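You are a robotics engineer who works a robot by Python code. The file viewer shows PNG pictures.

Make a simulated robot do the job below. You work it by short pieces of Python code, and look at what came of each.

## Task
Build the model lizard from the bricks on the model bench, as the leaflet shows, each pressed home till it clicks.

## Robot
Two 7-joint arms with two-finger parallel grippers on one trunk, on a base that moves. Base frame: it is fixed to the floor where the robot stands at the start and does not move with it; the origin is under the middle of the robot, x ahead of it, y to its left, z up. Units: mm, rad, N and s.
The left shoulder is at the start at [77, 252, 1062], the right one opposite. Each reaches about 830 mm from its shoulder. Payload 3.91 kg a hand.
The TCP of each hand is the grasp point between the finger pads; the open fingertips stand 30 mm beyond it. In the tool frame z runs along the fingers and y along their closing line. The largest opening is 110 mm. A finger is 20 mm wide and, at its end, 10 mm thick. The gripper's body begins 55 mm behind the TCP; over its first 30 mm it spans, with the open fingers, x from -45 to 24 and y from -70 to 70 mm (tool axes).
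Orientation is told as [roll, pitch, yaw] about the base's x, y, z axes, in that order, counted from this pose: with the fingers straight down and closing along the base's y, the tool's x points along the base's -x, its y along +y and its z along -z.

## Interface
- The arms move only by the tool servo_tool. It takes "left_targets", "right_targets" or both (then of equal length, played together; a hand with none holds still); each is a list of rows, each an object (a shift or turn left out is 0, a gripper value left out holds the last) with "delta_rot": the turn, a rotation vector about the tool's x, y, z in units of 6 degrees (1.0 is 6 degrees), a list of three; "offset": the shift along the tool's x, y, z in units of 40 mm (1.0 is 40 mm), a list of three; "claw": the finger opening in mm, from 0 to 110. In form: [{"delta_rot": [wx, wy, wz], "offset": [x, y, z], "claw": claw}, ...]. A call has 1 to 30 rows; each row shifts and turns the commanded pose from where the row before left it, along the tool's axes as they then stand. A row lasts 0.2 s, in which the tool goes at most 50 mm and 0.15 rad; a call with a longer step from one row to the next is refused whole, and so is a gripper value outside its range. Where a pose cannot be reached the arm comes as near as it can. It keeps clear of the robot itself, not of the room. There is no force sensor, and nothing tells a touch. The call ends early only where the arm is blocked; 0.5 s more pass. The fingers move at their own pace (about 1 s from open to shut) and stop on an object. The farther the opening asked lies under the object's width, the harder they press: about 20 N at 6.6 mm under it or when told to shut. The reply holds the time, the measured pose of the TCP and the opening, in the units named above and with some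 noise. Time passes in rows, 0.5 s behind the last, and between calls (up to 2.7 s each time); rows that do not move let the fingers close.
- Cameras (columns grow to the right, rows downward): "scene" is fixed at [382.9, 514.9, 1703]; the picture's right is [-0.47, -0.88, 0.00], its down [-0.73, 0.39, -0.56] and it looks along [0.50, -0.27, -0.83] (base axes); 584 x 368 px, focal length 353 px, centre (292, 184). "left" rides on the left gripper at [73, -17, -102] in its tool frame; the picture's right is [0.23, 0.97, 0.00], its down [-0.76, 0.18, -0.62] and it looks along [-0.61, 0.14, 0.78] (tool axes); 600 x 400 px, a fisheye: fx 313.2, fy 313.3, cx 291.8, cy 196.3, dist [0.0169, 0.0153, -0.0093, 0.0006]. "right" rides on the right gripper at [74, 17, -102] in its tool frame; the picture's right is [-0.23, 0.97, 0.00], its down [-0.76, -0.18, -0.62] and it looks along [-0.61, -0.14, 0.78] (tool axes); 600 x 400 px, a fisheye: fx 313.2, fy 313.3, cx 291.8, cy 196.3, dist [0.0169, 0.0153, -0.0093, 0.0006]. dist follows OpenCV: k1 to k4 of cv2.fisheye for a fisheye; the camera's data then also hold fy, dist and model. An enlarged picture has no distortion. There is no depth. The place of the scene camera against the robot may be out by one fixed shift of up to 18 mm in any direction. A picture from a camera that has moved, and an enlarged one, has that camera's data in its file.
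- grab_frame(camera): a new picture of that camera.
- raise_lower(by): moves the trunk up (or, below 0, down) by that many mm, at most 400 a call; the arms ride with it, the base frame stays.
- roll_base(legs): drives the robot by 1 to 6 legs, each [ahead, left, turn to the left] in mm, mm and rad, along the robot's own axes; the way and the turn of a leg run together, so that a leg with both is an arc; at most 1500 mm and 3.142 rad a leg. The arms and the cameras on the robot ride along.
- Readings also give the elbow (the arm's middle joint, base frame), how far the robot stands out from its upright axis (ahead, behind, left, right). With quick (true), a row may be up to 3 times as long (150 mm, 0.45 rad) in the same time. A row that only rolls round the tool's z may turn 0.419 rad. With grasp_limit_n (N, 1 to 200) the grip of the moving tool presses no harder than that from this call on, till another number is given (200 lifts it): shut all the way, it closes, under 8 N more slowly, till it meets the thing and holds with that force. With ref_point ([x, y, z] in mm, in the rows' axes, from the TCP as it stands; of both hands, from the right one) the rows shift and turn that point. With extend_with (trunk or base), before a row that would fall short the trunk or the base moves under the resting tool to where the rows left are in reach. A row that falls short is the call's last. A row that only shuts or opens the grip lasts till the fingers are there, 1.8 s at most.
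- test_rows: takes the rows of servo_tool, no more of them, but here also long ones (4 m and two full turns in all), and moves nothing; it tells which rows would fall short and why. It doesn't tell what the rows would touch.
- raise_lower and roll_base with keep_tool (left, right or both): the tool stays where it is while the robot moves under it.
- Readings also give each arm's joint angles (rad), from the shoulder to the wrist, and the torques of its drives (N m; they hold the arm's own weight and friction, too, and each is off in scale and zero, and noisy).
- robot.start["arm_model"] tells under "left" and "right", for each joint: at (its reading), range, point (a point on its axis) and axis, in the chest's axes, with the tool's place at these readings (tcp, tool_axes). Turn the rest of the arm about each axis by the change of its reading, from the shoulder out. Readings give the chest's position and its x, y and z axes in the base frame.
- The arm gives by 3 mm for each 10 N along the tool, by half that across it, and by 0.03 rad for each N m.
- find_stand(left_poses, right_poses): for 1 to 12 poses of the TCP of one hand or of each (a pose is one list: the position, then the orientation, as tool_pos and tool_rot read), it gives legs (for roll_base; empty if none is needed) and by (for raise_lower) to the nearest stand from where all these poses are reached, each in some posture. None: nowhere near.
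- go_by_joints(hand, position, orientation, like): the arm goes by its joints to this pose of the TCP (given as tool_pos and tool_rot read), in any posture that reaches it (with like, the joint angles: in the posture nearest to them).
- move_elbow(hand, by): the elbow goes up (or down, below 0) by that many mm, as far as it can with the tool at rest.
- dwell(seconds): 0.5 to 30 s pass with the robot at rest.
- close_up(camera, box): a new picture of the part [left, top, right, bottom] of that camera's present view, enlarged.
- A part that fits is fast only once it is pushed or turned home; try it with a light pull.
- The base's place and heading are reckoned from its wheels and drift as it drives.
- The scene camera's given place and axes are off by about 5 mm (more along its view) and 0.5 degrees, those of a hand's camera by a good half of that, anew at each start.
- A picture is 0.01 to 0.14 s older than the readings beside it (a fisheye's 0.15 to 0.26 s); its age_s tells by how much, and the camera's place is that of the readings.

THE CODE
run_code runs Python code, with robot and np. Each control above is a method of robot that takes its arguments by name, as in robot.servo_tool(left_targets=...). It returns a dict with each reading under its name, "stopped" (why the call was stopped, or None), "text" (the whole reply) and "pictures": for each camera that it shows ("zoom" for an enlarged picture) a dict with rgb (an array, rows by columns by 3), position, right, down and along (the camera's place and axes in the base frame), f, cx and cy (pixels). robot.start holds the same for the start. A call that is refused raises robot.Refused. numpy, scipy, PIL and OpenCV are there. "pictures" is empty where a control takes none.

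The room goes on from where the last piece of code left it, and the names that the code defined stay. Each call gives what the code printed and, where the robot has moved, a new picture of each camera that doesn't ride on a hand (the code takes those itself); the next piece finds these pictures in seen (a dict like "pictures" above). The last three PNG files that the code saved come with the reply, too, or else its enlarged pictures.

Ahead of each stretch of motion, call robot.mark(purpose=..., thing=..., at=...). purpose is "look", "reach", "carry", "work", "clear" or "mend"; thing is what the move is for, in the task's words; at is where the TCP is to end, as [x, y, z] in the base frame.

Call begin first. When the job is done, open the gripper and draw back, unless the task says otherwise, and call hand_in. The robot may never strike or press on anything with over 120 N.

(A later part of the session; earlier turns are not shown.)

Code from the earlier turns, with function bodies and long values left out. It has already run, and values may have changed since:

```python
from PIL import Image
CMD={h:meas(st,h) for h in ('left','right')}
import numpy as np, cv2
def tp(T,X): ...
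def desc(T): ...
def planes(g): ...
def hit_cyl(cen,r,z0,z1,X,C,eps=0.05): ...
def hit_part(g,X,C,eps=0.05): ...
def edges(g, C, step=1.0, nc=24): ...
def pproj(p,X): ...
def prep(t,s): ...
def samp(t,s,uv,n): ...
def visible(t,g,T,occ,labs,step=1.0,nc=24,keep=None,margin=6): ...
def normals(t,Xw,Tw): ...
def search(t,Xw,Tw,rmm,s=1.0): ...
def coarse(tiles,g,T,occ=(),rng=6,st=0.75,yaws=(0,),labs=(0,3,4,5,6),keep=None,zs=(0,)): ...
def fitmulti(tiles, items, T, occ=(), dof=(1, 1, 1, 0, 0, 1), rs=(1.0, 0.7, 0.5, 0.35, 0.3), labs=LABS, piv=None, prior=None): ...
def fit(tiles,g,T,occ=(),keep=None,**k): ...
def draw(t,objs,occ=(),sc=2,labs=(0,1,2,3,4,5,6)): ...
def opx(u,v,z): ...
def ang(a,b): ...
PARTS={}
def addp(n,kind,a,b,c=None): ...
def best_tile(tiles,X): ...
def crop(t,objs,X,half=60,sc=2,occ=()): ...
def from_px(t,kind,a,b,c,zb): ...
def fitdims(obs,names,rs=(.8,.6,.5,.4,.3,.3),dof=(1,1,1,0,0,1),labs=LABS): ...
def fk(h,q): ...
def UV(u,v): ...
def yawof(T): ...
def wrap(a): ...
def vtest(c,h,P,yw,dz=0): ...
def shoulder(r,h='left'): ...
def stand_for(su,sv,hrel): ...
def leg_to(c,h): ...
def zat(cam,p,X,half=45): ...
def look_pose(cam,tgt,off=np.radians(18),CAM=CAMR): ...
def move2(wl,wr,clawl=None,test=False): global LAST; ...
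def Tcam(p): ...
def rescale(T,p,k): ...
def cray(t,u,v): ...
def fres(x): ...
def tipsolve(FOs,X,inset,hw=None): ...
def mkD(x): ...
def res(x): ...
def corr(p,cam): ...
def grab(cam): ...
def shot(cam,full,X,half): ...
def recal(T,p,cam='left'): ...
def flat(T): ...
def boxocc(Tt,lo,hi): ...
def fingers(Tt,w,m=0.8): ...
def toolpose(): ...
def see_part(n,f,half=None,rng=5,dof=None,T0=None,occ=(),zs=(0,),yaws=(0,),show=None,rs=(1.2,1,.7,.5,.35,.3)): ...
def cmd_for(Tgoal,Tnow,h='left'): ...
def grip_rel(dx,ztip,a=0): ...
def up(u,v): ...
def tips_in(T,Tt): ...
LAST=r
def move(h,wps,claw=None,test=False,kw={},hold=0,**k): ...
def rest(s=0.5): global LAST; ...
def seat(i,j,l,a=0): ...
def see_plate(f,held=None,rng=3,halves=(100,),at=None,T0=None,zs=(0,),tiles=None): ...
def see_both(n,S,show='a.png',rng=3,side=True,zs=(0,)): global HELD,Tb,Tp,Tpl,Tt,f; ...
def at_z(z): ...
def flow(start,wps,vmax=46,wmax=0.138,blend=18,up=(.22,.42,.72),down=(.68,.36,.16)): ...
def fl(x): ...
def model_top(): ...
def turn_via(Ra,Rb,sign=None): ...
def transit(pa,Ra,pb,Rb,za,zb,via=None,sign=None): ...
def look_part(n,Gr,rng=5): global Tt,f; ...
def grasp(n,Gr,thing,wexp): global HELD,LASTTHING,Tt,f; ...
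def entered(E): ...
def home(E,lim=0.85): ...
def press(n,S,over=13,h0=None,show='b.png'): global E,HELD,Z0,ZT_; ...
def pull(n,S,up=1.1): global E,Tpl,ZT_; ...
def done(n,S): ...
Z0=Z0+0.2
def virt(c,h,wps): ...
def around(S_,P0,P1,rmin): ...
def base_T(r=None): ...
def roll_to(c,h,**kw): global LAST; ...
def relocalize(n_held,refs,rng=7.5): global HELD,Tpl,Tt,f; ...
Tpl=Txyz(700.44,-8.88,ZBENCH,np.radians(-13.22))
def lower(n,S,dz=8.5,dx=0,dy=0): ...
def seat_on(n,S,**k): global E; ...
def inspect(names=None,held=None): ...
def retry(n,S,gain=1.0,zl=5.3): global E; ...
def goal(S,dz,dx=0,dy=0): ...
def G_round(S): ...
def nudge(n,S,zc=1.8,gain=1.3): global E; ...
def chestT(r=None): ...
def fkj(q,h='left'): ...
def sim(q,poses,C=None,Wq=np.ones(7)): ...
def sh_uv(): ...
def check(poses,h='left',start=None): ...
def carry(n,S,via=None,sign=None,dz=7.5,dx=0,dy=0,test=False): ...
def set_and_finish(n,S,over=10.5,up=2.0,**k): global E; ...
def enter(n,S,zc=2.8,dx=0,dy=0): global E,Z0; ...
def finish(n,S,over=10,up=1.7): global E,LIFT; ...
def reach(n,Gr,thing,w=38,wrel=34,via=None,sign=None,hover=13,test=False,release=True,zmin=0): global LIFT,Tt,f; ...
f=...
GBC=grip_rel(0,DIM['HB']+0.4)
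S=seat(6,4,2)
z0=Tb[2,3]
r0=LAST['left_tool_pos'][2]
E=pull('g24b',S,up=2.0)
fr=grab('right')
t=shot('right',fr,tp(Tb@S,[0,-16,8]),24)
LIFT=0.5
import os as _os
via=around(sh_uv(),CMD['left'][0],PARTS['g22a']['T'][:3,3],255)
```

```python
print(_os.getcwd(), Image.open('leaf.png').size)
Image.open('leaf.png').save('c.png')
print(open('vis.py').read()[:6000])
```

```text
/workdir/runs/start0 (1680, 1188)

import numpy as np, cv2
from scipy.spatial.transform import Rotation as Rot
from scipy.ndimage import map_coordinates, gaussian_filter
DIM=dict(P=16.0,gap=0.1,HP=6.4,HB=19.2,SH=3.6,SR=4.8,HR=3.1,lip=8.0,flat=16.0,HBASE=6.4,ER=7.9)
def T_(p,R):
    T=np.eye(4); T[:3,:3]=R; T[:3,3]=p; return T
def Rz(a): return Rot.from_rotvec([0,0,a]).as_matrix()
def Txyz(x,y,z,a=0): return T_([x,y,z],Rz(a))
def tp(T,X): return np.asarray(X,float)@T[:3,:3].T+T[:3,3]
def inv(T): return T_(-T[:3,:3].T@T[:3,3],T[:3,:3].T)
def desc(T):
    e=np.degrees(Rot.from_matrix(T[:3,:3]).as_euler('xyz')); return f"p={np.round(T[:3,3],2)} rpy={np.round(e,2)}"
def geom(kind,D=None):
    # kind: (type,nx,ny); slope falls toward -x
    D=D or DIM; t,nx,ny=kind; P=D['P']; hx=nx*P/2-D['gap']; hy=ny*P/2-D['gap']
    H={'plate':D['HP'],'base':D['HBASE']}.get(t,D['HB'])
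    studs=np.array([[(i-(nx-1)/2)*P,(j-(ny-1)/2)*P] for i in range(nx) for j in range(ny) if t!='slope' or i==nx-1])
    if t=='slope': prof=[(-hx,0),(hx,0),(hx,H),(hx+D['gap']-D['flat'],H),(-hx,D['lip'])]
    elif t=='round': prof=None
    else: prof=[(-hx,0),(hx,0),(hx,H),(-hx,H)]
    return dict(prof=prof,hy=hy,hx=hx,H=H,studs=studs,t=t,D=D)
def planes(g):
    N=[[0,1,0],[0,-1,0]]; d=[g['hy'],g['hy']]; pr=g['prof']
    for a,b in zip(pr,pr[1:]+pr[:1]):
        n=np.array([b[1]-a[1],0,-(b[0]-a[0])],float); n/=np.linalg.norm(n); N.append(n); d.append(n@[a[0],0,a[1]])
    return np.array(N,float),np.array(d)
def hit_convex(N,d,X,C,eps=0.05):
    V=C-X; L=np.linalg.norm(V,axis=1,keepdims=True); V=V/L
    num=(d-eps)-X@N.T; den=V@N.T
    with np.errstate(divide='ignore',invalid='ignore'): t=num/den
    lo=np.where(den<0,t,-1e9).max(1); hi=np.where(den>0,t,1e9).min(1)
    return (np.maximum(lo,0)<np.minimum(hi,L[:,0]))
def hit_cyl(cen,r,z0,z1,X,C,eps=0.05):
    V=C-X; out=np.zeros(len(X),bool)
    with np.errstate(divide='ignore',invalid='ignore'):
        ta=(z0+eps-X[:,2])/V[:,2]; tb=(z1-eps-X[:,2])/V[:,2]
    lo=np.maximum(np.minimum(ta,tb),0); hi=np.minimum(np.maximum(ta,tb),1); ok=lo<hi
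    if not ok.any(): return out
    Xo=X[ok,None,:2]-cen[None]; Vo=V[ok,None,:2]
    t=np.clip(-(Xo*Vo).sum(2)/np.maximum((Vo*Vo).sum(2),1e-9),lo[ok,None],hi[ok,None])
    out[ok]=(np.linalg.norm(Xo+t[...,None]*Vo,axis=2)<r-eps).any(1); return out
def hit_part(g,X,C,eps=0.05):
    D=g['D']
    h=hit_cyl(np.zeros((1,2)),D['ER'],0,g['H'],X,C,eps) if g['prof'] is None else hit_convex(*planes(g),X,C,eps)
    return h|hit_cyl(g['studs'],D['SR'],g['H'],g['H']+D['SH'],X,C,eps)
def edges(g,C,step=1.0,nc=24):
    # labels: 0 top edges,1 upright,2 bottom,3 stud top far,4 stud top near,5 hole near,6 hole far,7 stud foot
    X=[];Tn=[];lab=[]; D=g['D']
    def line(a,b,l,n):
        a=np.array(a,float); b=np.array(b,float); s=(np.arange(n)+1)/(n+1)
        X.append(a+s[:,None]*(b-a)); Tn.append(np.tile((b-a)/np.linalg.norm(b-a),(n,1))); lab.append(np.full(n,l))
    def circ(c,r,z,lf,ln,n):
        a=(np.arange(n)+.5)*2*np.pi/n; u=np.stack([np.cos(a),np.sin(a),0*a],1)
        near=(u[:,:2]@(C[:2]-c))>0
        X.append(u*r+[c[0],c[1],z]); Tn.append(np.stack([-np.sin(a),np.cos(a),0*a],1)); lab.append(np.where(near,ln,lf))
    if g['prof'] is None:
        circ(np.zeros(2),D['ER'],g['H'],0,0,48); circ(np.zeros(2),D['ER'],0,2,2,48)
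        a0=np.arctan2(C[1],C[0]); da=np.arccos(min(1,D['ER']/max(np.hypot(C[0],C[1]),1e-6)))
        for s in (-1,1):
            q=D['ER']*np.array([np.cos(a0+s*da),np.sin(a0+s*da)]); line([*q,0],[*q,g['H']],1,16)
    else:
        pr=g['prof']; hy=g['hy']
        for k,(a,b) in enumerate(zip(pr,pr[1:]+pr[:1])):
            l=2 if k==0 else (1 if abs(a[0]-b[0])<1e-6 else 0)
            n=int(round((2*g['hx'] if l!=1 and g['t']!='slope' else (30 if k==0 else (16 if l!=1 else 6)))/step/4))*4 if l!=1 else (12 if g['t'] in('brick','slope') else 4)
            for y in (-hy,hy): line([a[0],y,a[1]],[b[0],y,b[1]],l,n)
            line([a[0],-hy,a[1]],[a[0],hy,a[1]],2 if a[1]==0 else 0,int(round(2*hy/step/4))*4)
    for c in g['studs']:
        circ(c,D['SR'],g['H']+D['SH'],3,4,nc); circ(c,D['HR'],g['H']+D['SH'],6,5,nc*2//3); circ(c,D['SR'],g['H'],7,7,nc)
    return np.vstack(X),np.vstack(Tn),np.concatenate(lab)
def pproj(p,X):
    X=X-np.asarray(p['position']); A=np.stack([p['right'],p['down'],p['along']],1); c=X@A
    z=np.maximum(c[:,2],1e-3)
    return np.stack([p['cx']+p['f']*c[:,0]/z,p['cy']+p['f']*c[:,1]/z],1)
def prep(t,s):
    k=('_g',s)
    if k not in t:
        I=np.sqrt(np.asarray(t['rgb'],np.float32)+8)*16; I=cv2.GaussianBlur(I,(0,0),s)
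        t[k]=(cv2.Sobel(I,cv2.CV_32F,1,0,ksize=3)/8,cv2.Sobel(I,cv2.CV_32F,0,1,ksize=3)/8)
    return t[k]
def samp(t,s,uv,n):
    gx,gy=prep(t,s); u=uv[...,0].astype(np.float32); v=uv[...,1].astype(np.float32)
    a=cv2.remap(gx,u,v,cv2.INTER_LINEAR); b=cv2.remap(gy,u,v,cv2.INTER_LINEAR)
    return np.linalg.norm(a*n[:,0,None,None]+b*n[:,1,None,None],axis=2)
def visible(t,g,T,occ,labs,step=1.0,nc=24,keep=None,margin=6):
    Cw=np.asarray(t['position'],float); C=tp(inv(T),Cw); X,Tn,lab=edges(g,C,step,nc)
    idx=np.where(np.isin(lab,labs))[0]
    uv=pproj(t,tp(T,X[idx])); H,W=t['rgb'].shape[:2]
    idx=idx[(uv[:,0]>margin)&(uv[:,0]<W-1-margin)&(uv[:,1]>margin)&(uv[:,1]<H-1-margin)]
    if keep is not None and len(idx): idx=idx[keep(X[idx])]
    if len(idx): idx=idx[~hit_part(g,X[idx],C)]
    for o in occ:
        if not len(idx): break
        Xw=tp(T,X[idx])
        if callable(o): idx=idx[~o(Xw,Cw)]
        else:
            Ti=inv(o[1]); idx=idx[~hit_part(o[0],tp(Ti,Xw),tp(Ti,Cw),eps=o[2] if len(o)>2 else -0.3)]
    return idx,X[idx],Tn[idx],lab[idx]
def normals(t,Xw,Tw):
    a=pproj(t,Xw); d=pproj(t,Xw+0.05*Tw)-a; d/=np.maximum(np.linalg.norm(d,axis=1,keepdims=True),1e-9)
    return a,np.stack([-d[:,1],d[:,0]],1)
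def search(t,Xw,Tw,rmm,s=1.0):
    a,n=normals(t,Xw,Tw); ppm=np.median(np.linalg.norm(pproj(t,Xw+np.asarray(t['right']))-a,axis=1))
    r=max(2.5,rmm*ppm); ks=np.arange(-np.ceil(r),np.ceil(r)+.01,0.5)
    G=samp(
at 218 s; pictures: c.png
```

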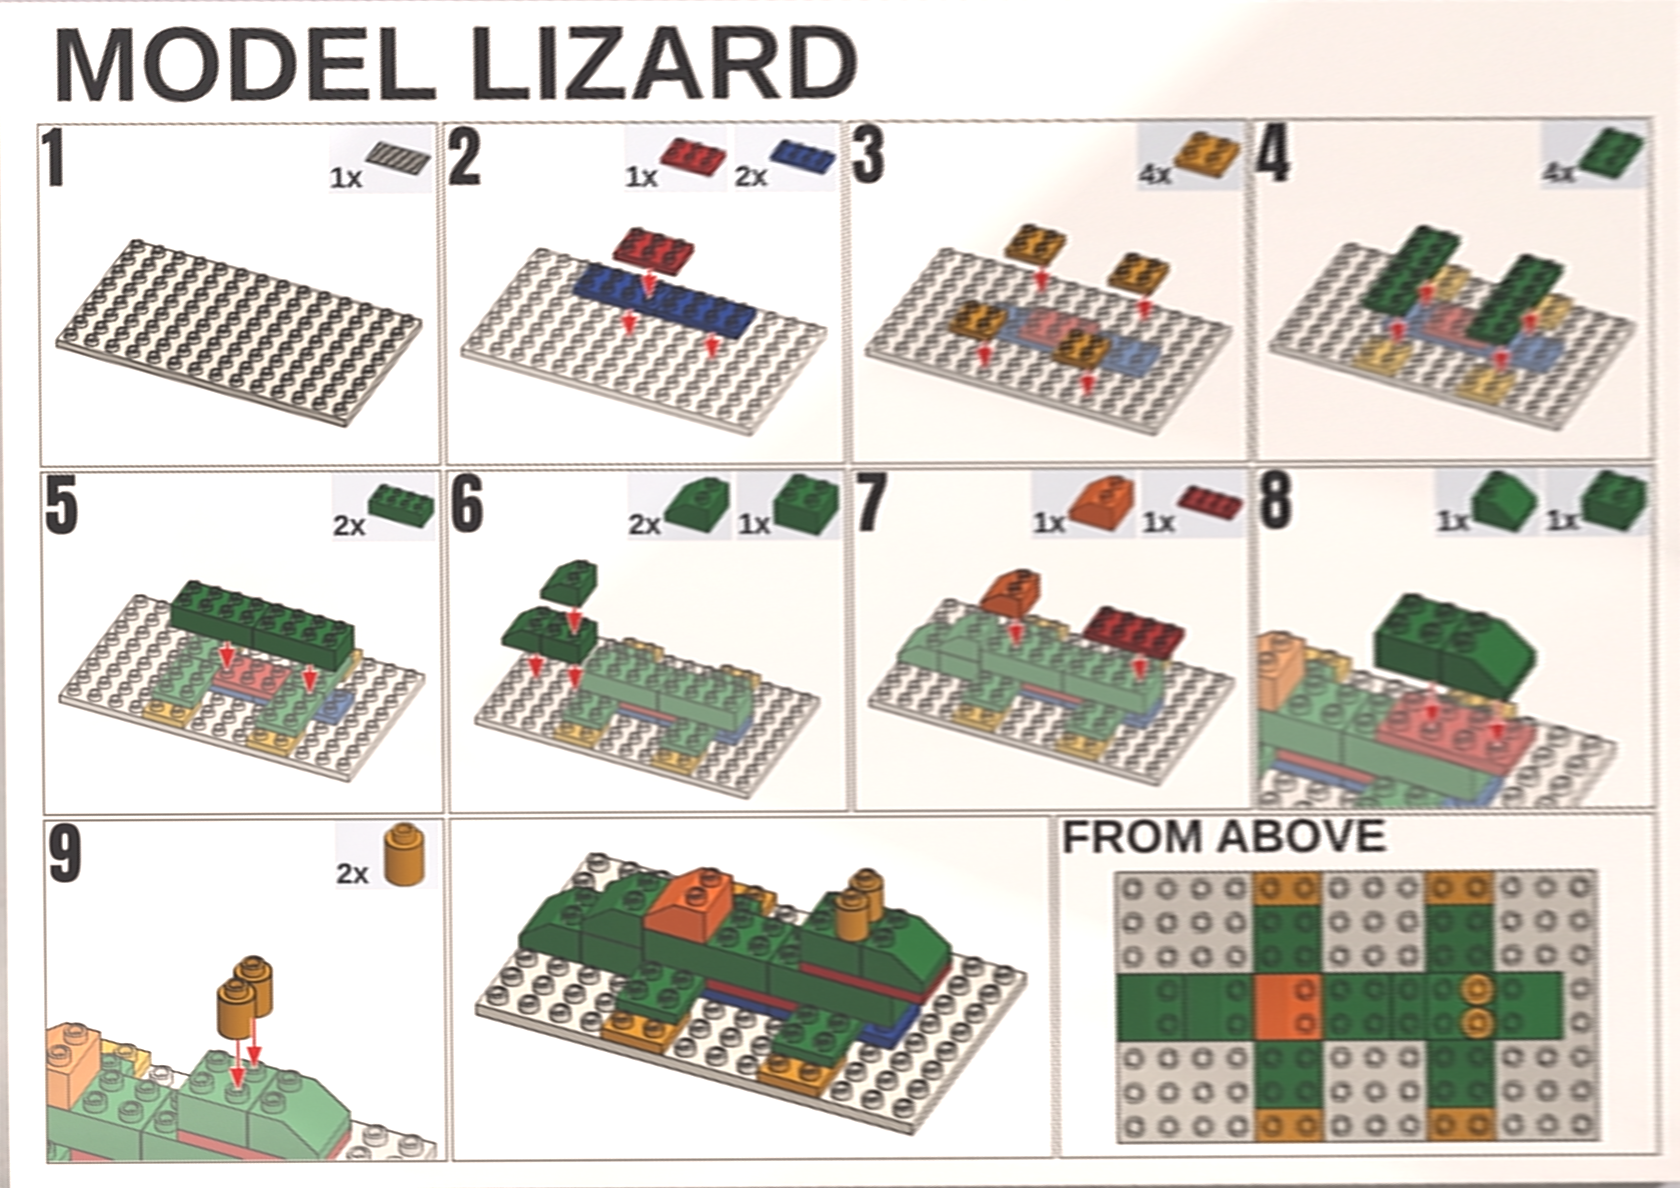

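```python
ok=reach('g22a',GBC,'green 2x2 brick',via=via); print(ok)
for m in ('gs1','gs2'):
    try:
        T1,q,_=see_part(m,f,rng=6,zs=(-2,0,2),yaws=np.radians([-2,0,2])); print(m,desc(T1),q)
    except Exception as e: print(m,'not seen',e)
```

```text
elbow v max 586.0 q end [ 1.45  1.8  -1.87  1.55  1.68 -0.95  0.29]
t=218.5 left pos=[686.8, -6.8, 888.6] rot=[0.0, -0.002, -0.226] w=33.9 elbow=[729.5, 275.4, 1186.3] stopped=None
t=221.5 left pos=[870.3, 335.4, 882.3] rot=[-0.007, -0.002, -0.463] w=37.8 elbow=[664.4, 485.7, 1247.5] stopped=None
elbow uv [130. 580.] q [1.456, 1.81, -1.869, 1.541, 1.691, -0.951, 0.278]
g22a p=[869.29 334.17 821.17] rpy=[  0.     0.   -26.78] {'n': 346, 'inl': 0.83, 'rms': 0.08} moved [-0.1 -0.1 -0.4]
tips in part p=[ 1.5   3.03 32.03] rpy=[-0.19 -0.02  0.19]
True
gs1 p=[872.87 264.47 820.54] rpy=[ 0.    0.   13.23] {'n': 273, 'inl': 0.85, 'rms': 0.077}
gs2 p=[812.18 378.34 820.67] rpy=[   0.      0.   -136.54] {'n': 191, 'inl': 0.85, 'rms': 0.072}
at 222 s; pictures: scene, a.png
```

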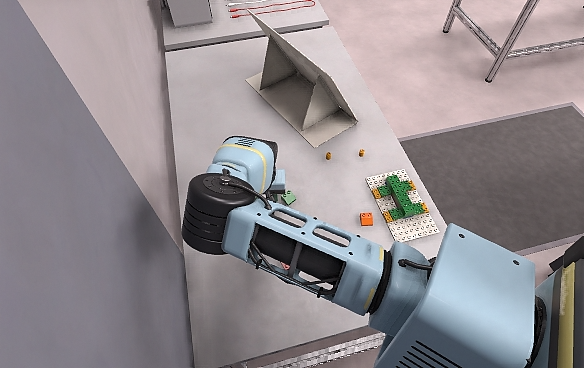

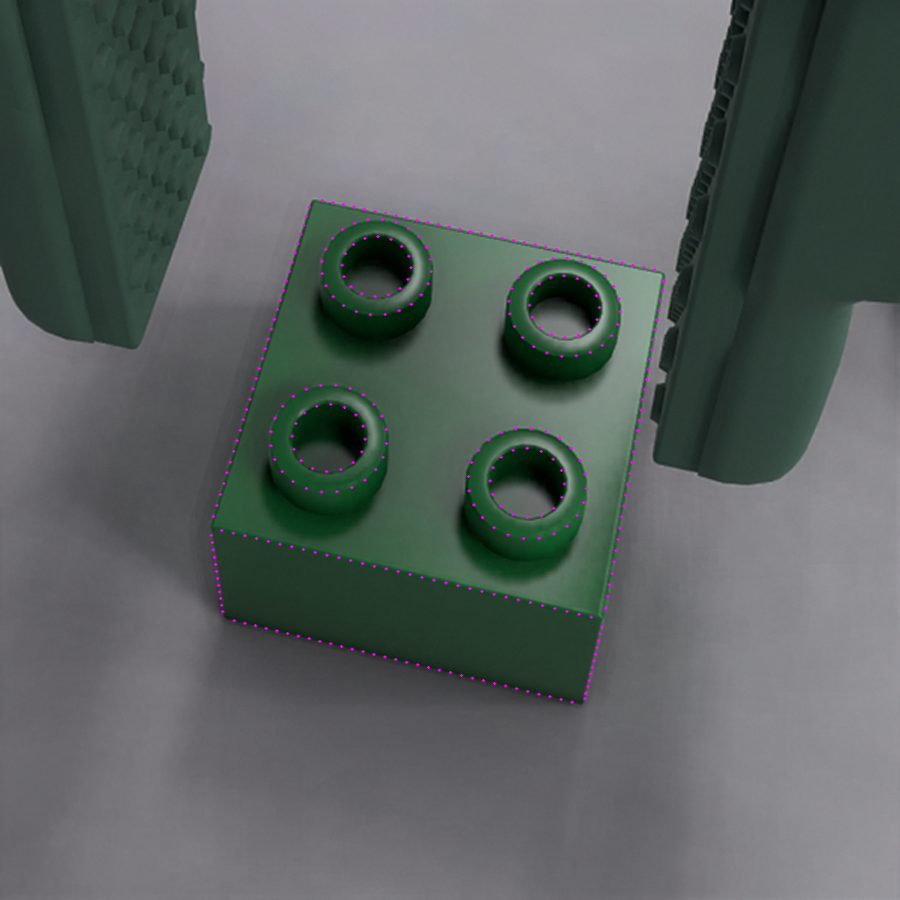

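```python
ok=grasp('g22a',GBC,'green 2x2 brick',24.6); print(ok)
S=seat(3,4,0)
if ok:
    via=around(sh_uv(),CMD['left'][0],tp(Tpl@S,[0,0,0]),255)
    E=carry('g22a',S,via=via,dz=8.5,dx=-4.5)
```

```text
t=223.3 left pos=[867.8, 333.9, 870.7] rot=[0.004, -0.002, -0.471] w=24.7 elbow=[668.0, 483.9, 1245.6] stopped=None
tips in part p=[-0.08  0.2  19.3 ] rpy=[ 0.17 -0.56 -0.26] {'n': 282, 'inl': 0.91, 'rms': 0.086}
True
elbow v max 589.0 q end [ 1.44  1.11 -1.68  2.    1.24 -1.26  1.77]
t=226.6 left pos=[633.5, 4.5, 884.9] rot=[-0.005, 0.002, -0.237] w=24.7 elbow=[726.7, 282.1, 1174.1] stopped=None
q [1.457, 1.121, -1.696, 2.009, 1.243, -1.248, 1.775]
plate p=[701.78 -11.17 822.63] rpy=[ -0.05   0.06 -13.29] {'n': 1740, 'inl': 0.93, 'rms': 0.074}
tips in part p=[ 0.13  0.2  19.23] rpy=[ 0.27  0.09 -0.18] {'n': 283, 'inl': 0.9, 'rms': 0.076}
PART vs SEAT p=[-5.9  -0.2   7.32] rpy=[-0.5  -0.07 -0.11]
at 227 s; pictures: scene, b.png, a.png
```

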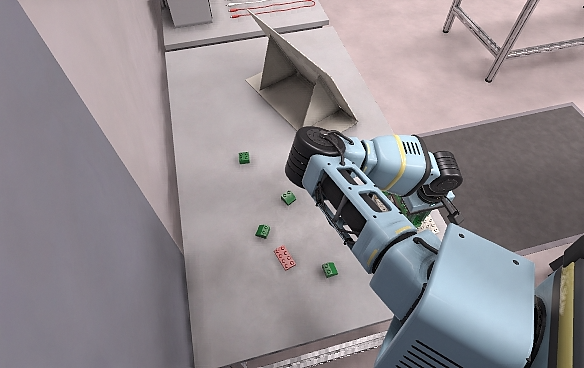

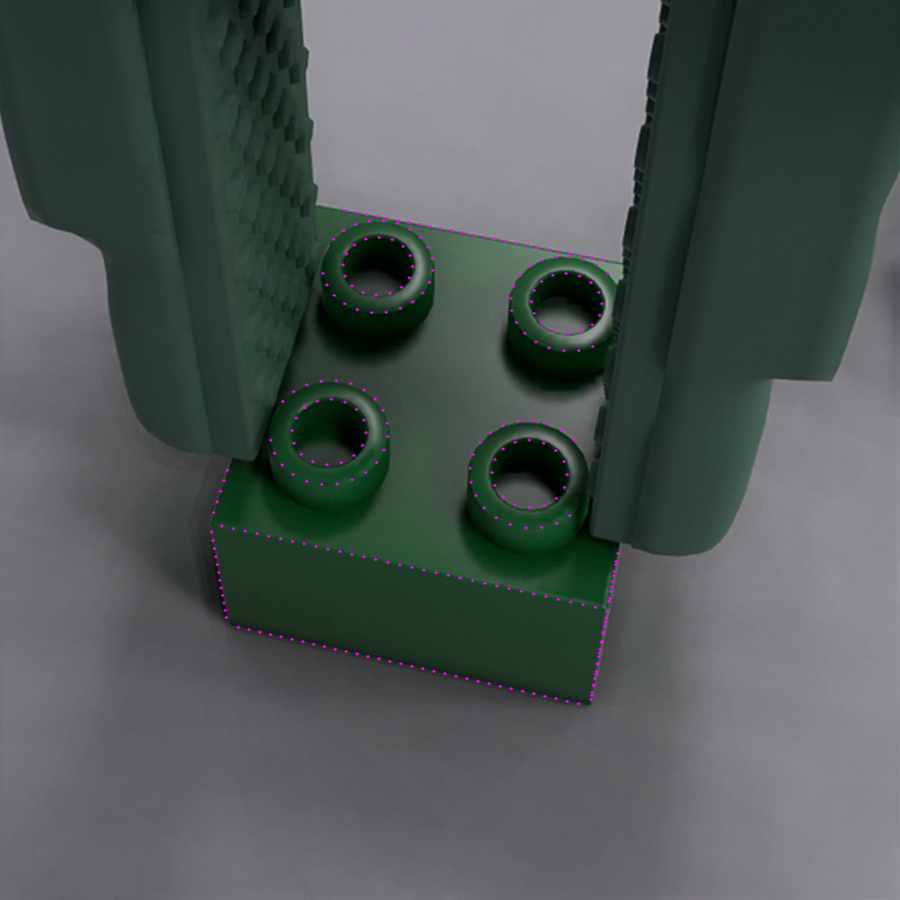

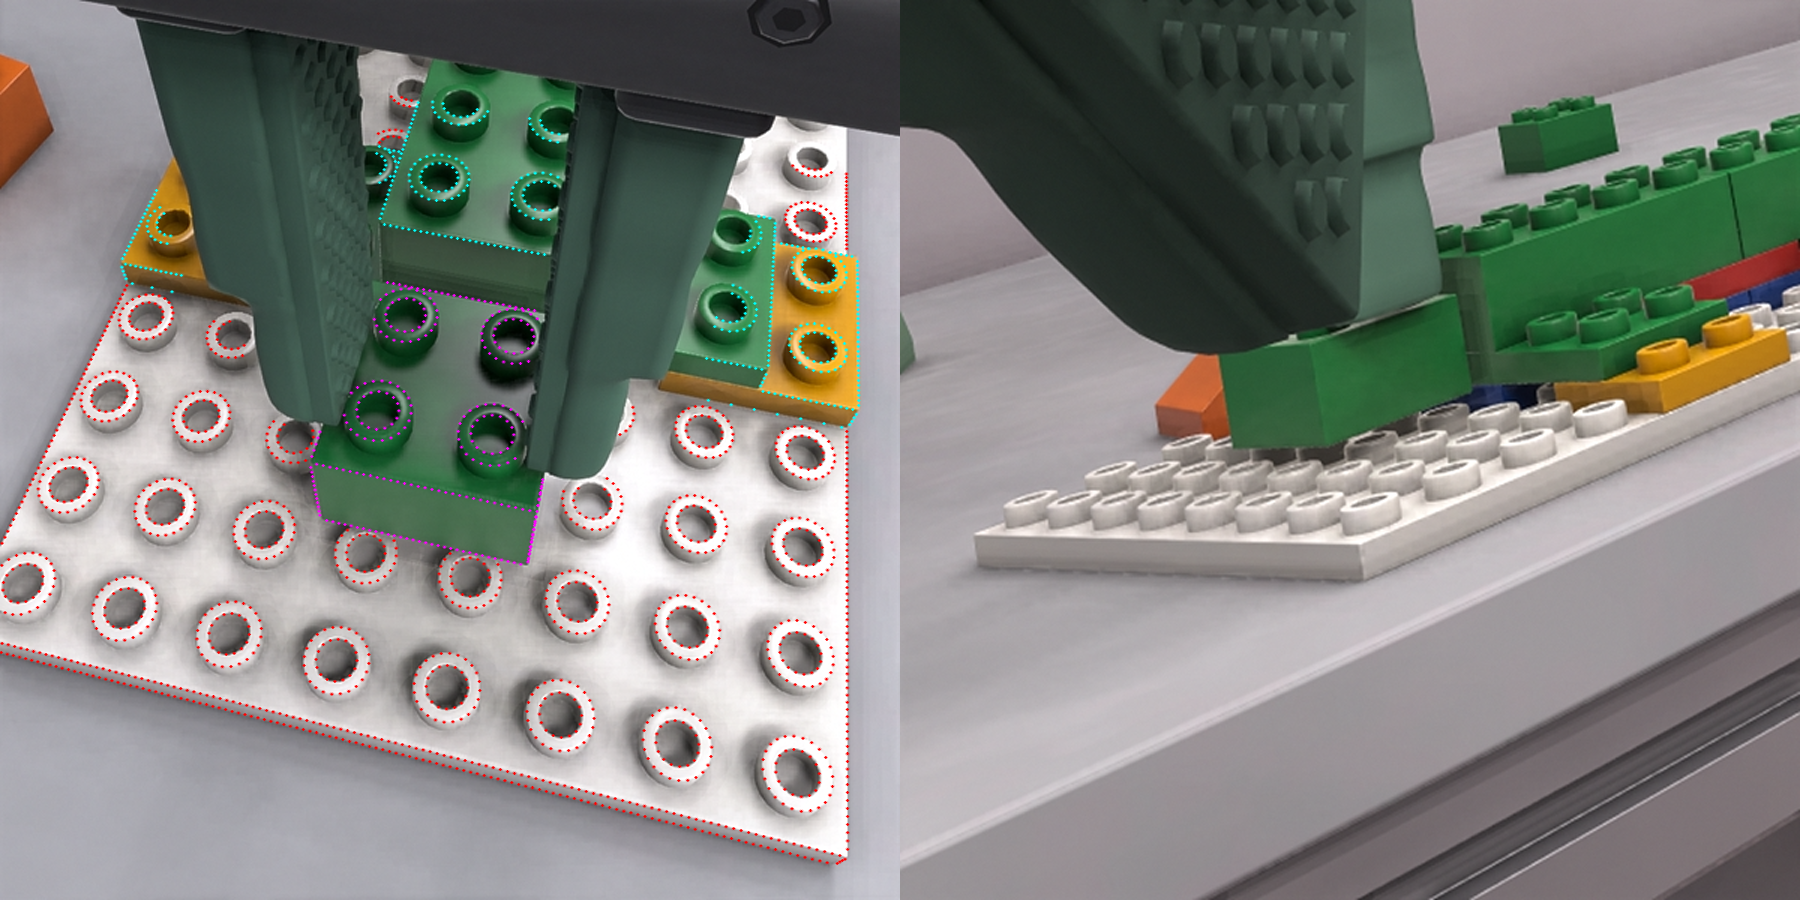

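```python
E=enter('g22a',S); ok=entered(E); print('entered',ok, 'Z0',Z0, CMD['left'][0])
if not ok and E[2,3]<4.8 and np.hypot(E[0,3],E[1,3])<0.75: ok=nudge('g22a',S,zc=2.2,gain=1.1)
if ok:
    E=press('g22a',S,over=2.5); print(Z0, CMD['left'][0], LAST['left_tool_pos'])
```

```text
t=227.6 left pos=[639.2, 3.7, 884.7] rot=[-0.006, 0.0, -0.236] w=24.7 elbow=[731.8, 280.2, 1180.4] stopped=None
plate p=[701.75  -9.94 822.92] rpy=[ -0.07   0.15 -13.32] {'n': 1880, 'inl': 0.93, 'rms': 0.072}
tips in part p=[ 0.16  0.23 19.18] rpy=[ 0.19  0.19 -0.2 ] {'n': 282, 'inl': 0.87, 'rms': 0.081}
PART vs SEAT p=[ 0.49 -0.3   7.34] rpy=[-0.38 -0.21 -0.03]
t=228.9 left pos=[639.8, 4.3, 879.7] rot=[-0.006, -0.002, -0.234] w=24.7 elbow=[733.3, 278.5, 1179.3] stopped=None
plate p=[702.88 -10.41 822.23] rpy=[ -0.08  -0.02 -13.21] {'n': 1825, 'inl': 0.94, 'rms': 0.072}
tips in part p=[ 0.02  0.21 19.53] rpy=[ 0.27  0.13 -0.2 ] {'n': 282, 'inl': 0.87, 'rms': 0.077}
PART vs SEAT p=[0.2  0.12 3.3 ] rpy=[-0.43 -0.24 -0.06]
entered True Z0 876.497515647443 [638.74662872   1.91423378 879.29751565]
t=230.5 left pos=[638.8, 4.9, 877.4] rot=[-0.006, -0.003, -0.236] w=24.7 elbow=[731.0, 277.9, 1174.4] stopped=None
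plate p=[701.9  -10.24 822.43] rpy=[ -0.1    0.06 -13.21] {'n': 1774, 'inl': 0.94, 'rms': 0.073}
tips in part p=[ 0.08  0.23 19.39] rpy=[ 0.18  0.02 -0.16] {'n': 282, 'inl': 0.89, 'rms': 0.077}
PART vs SEAT p=[0.1  0.11 0.26] rpy=[-0.31 -0.14 -0.11]
torques [10.44, 2.42, 5.82, 0.59, -0.08, 0.51, 0.08]
876.3626032828583 [638.74662872   1.91423378 873.99751565] [638.8, 4.9, 877.4]
at 231 s; pictures: scene, a.png, b.png
```

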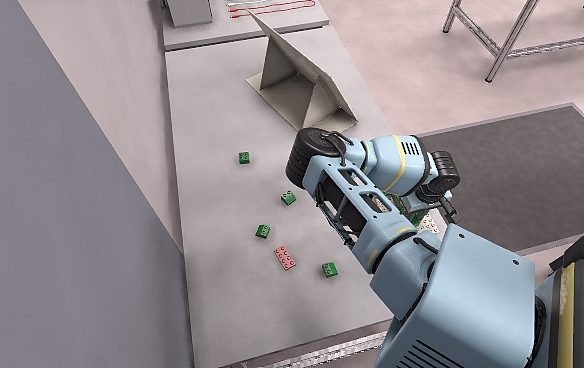

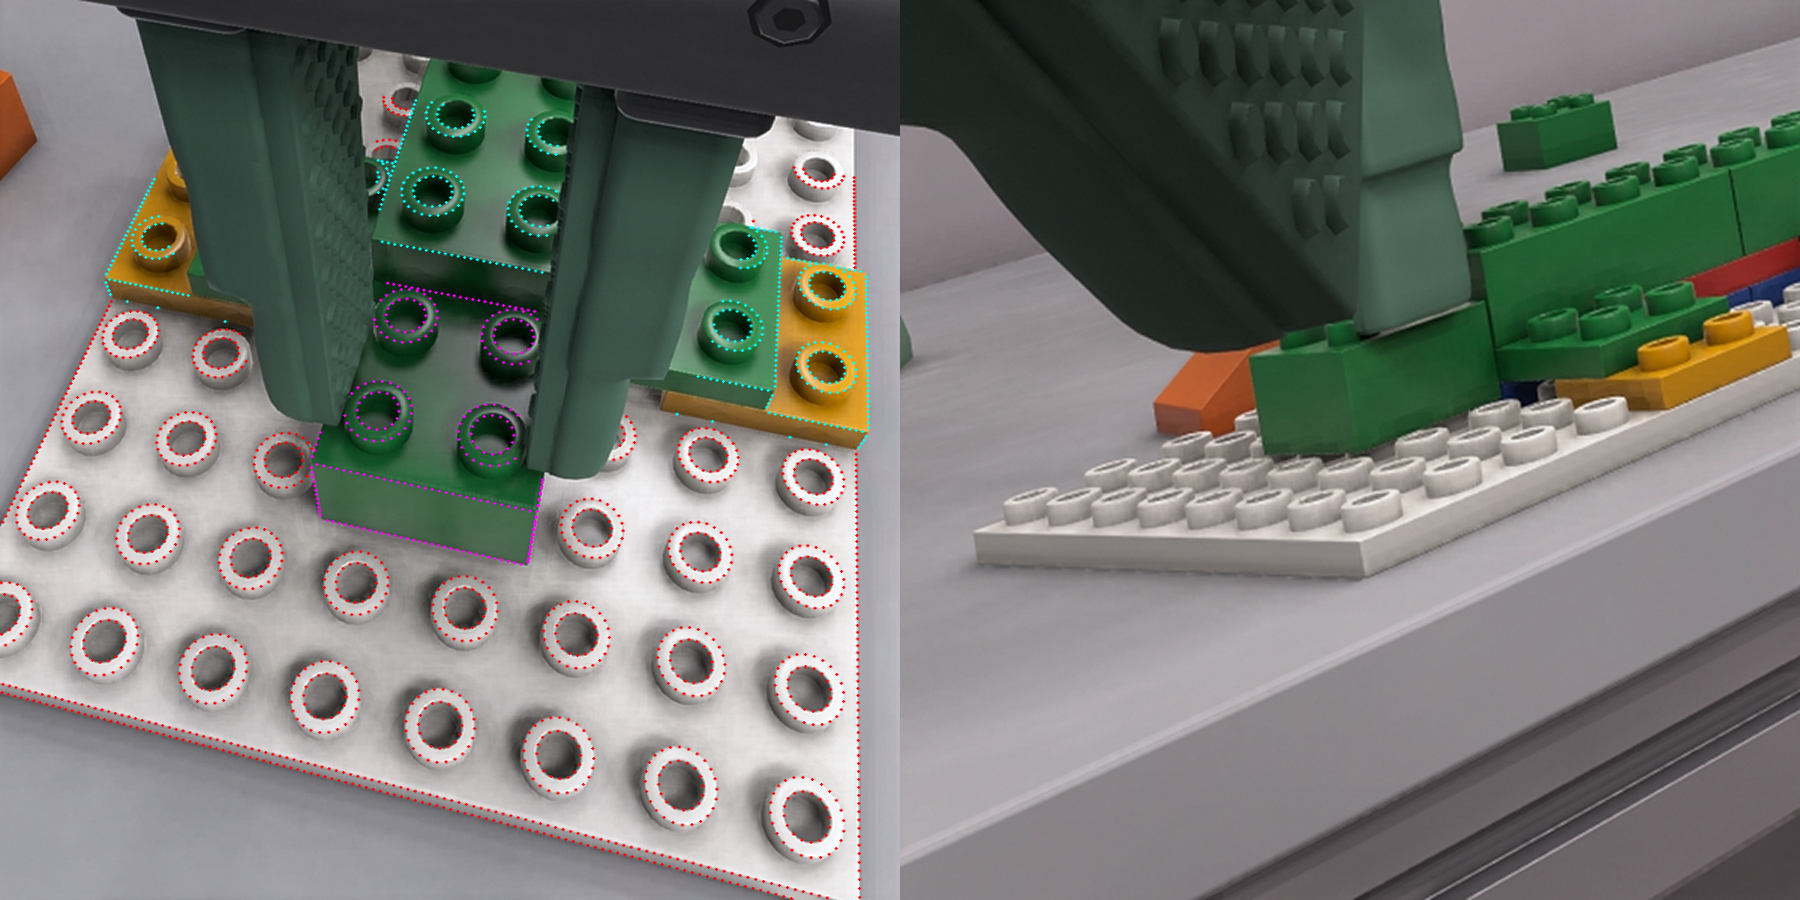

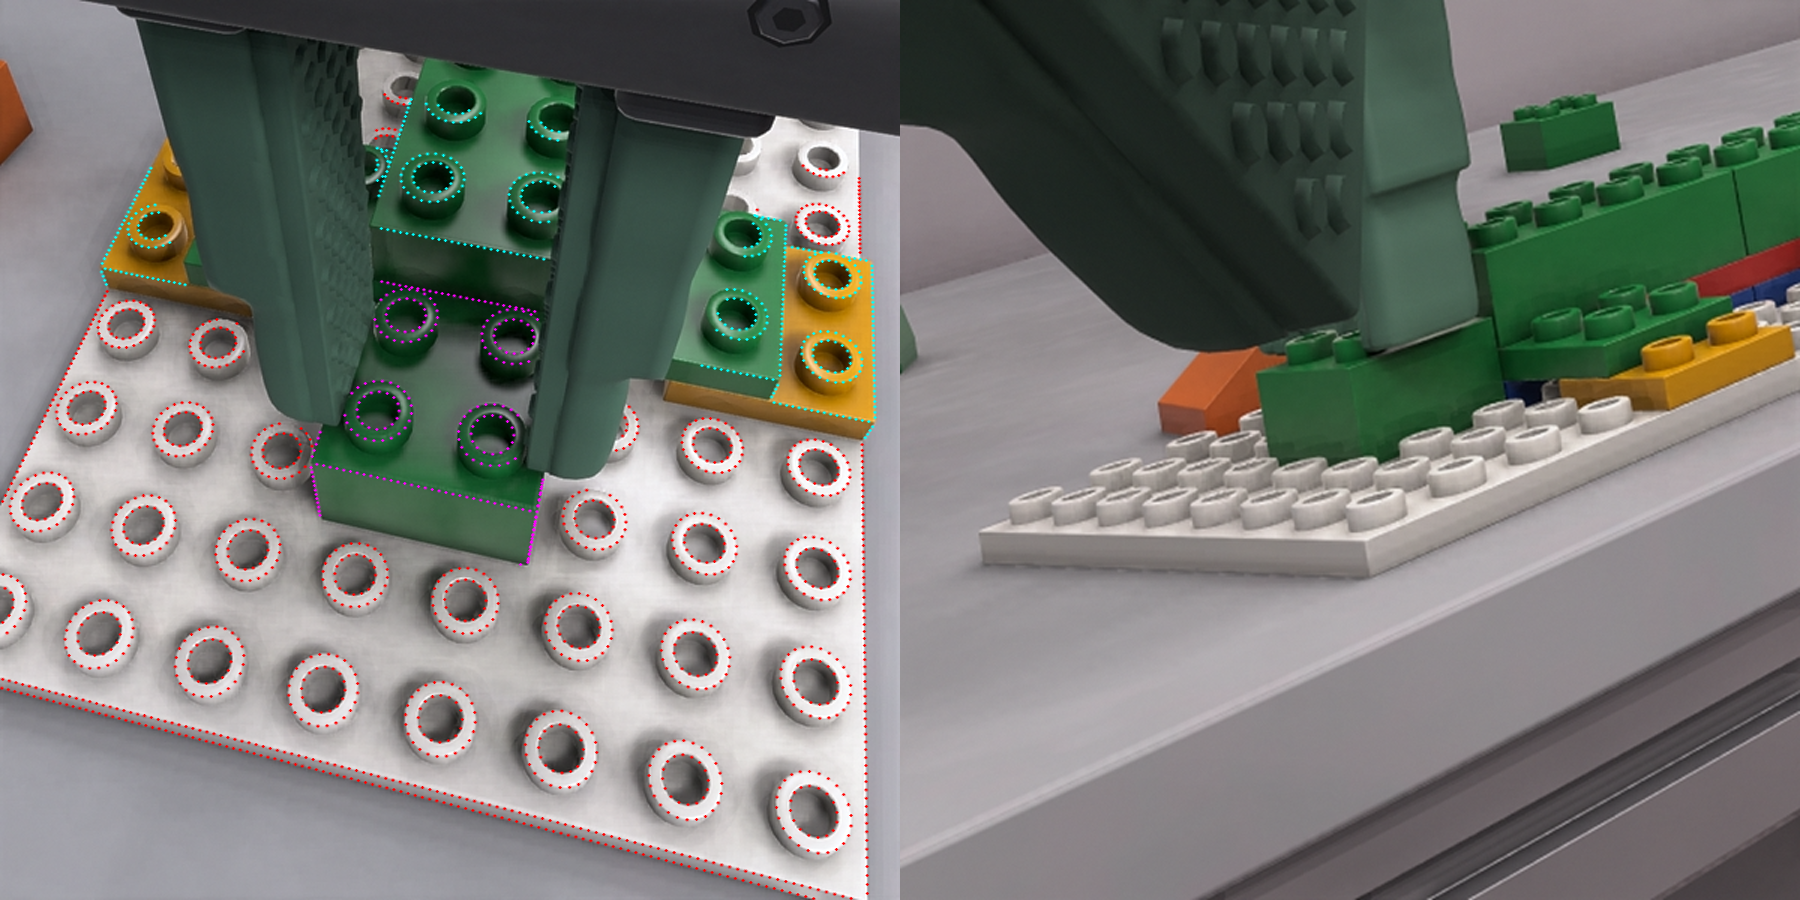

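```python
ok=finish('g22a',S,over=8,up=2.0); print(ok)
```

```text
t=232.1 left pos=[638.8, 3.0, 876.6] rot=[-0.006, -0.005, -0.235] w=24.8 elbow=[731.0, 277.9, 1174.4] stopped=None
plate p=[701.47 -10.74 822.04] rpy=[ -0.19   0.09 -13.26] {'n': 1748, 'inl': 0.94, 'rms': 0.073}
tips in part p=[ 0.17  0.16 18.7 ] rpy=[-0.29 -0.01 -0.09] {'n': 271, 'inl': 0.87, 'rms': 0.073}
PART vs SEAT p=[0.03 0.08 0.35] rpy=[ 0.02 -0.22 -0.16]
torques [7.45, 3.17, 2.88, -0.53, -0.25, 0.59, 0.07]
t=233.4 left pos=[639.7, 2.8, 876.7] rot=[-0.007, -0.001, -0.235] w=24.7 elbow=[730.6, 275.9, 1174.6] stopped=None
plate p=[701.29 -10.82 822.96] rpy=[ -0.09   0.39 -13.31] {'n': 1746, 'inl': 0.94, 'rms': 0.073}
tips in part p=[ 0.07  0.19 18.93] rpy=[-0.32 -0.05 -0.11] {'n': 270, 'inl': 0.87, 'rms': 0.077}
PART vs SEAT p=[0.11 0.07 0.13] rpy=[ 0.08 -0.19 -0.14]
lift 0.7
True
at 234 s; pictures: scene, b.png, a.png
```

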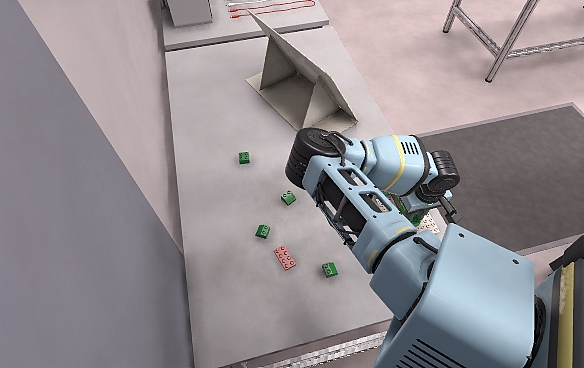

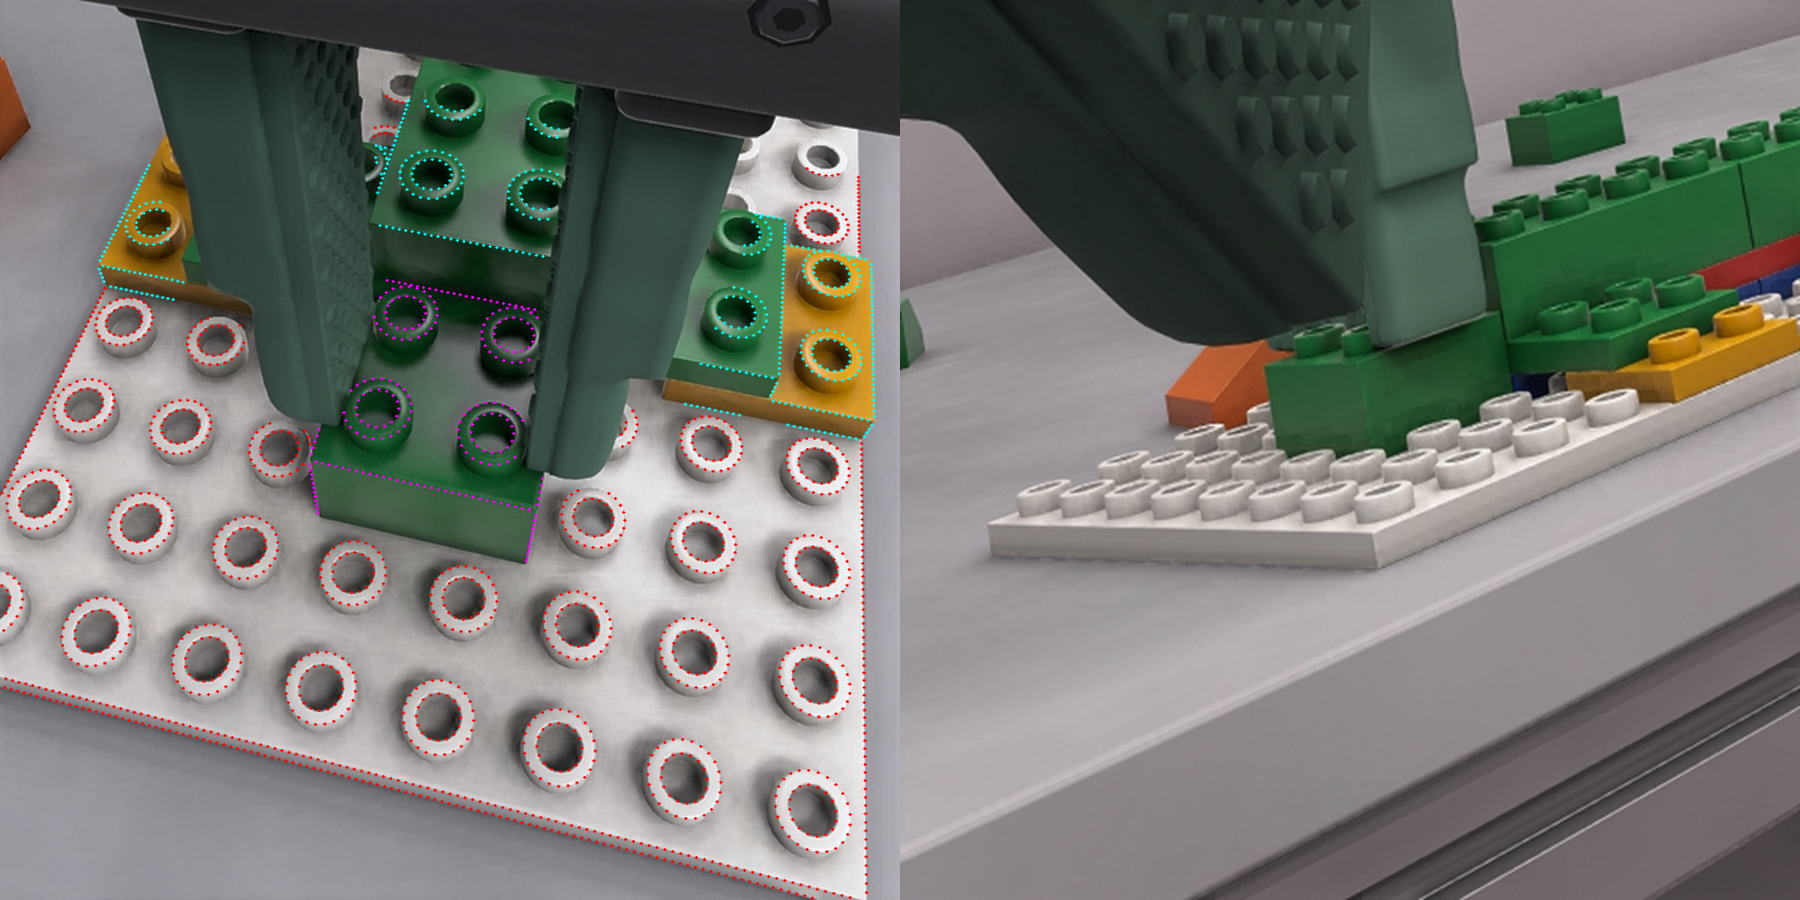

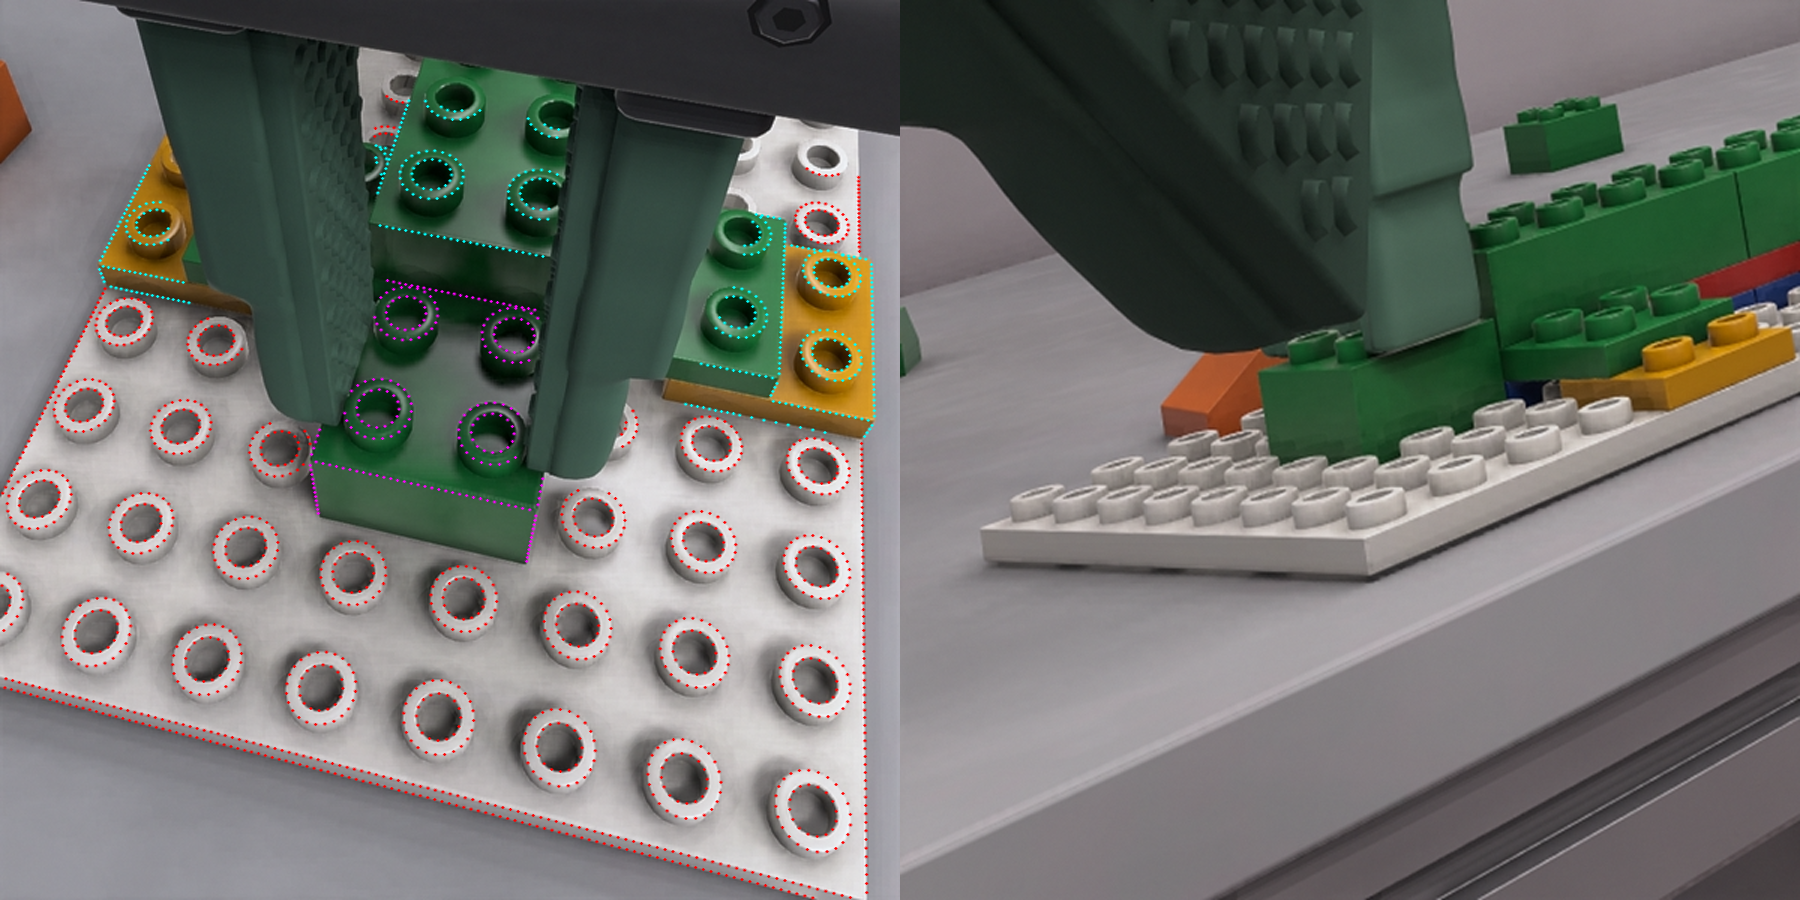

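```python
GSL=grip_rel(0,10.0)
via=around(sh_uv(),CMD['left'][0],PARTS['gs1']['T'][:3,3],255)
ok=reach('gs1',GSL,'green slope',w=47,via=via,hover=15); print(ok)
```

```text
elbow v max 556.0 q end [ 1.41  1.67 -1.78  1.54  1.64 -0.98  1.13]
t=234.8 left pos=[640.2, 2.9, 877.2] rot=[-0.003, -0.002, -0.234] w=33.9 elbow=[730.6, 275.9, 1174.6] stopped=None
t=237.5 left pos=[874.6, 266.2, 876.6] rot=[0.001, 0.001, 0.231] w=46.7 elbow=[690.4, 449.7, 1234.8] stopped=None
elbow uv [164. 552.] q [1.368, 1.667, -1.747, 1.527, 1.648, -0.981, 1.124]
gs1 p=[871.82 265.21 820.94] rpy=[ 0.    0.   13.12] {'n': 301, 'inl': 0.89, 'rms': 0.095} moved [-1.5 -0.2 -0.7]
tips in part p=[ 3.48  1.86 25.31] rpy=[0.14 0.09 0.1 ]
True
at 238 s; pictures: scene, a.png
```

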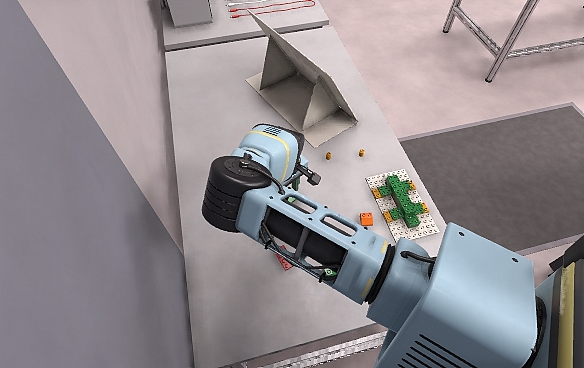

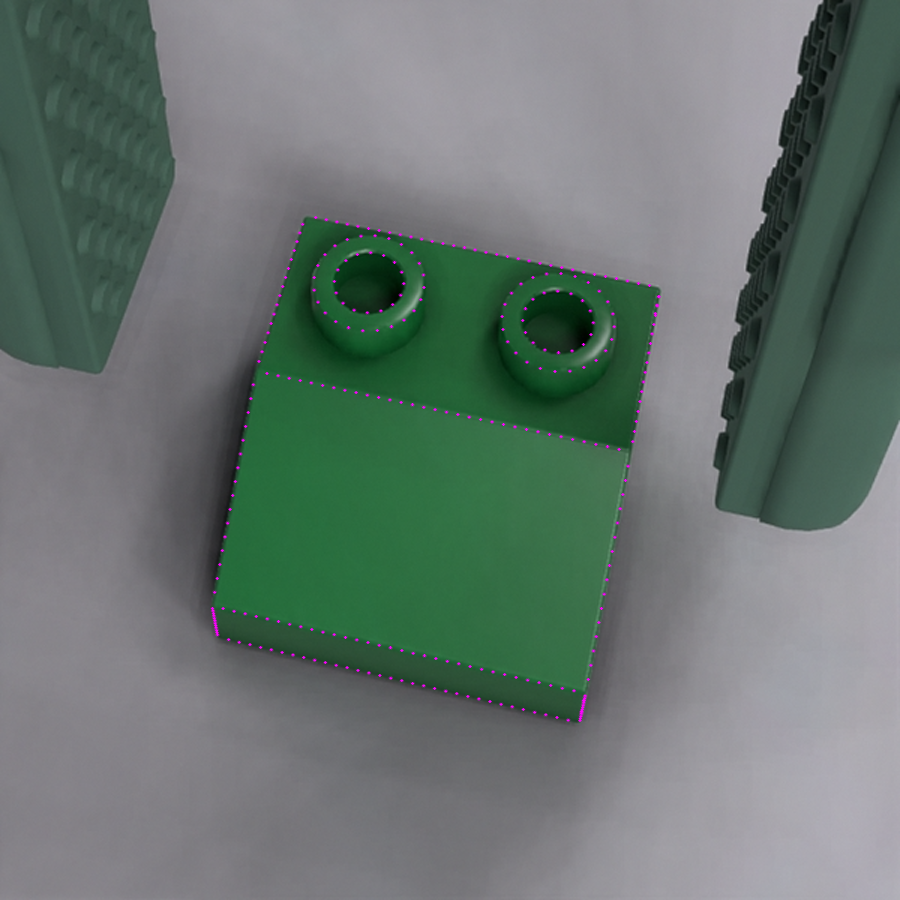

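```python
ok=grasp('gs1',GSL,'green slope',31.2); print(ok)
S=seat(1,4,0,0)
if ok:
    via=around(sh_uv(),CMD['left'][0],tp(Tpl@S,[0,0,0]),255)
    E=carry('gs1',S,via=via,dz=8.5,dx=-4.0)
```

```text
t=239.5 left pos=[872.7, 263.9, 859.9] rot=[-0.009, -0.004, 0.23] w=30.6 elbow=[693.5, 446.2, 1230.9] stopped=None
tips in part p=[0.14 0.13 9.27] rpy=[-0.   -1.27  0.19] {'n': 254, 'inl': 0.93, 'rms': 0.068}
True
elbow v max 559.0 q end [ 1.38  1.09 -1.66  2.07  1.18 -1.28  1.88]
t=242.6 left pos=[603.3, 12.1, 877.1] rot=[-0.005, -0.001, -0.231] w=30.6 elbow=[728.8, 275.6, 1172.1] stopped=None
q [1.414, 1.094, -1.705, 2.07, 1.182, -1.251, 1.881]
plate p=[701.53  -9.66 821.32] rpy=[  0.02   0.12 -13.25] {'n': 913, 'inl': 0.91, 'rms': 0.067}
tips in part p=[0.38 0.25 8.95] rpy=[0.02 0.1  0.27] {'n': 252, 'inl': 0.92, 'rms': 0.081}
PART vs SEAT p=[-5.31  0.01  9.95] rpy=[-0.22 -0.09 -0.2 ]
at 243 s; pictures: scene, b.png, a.png
```

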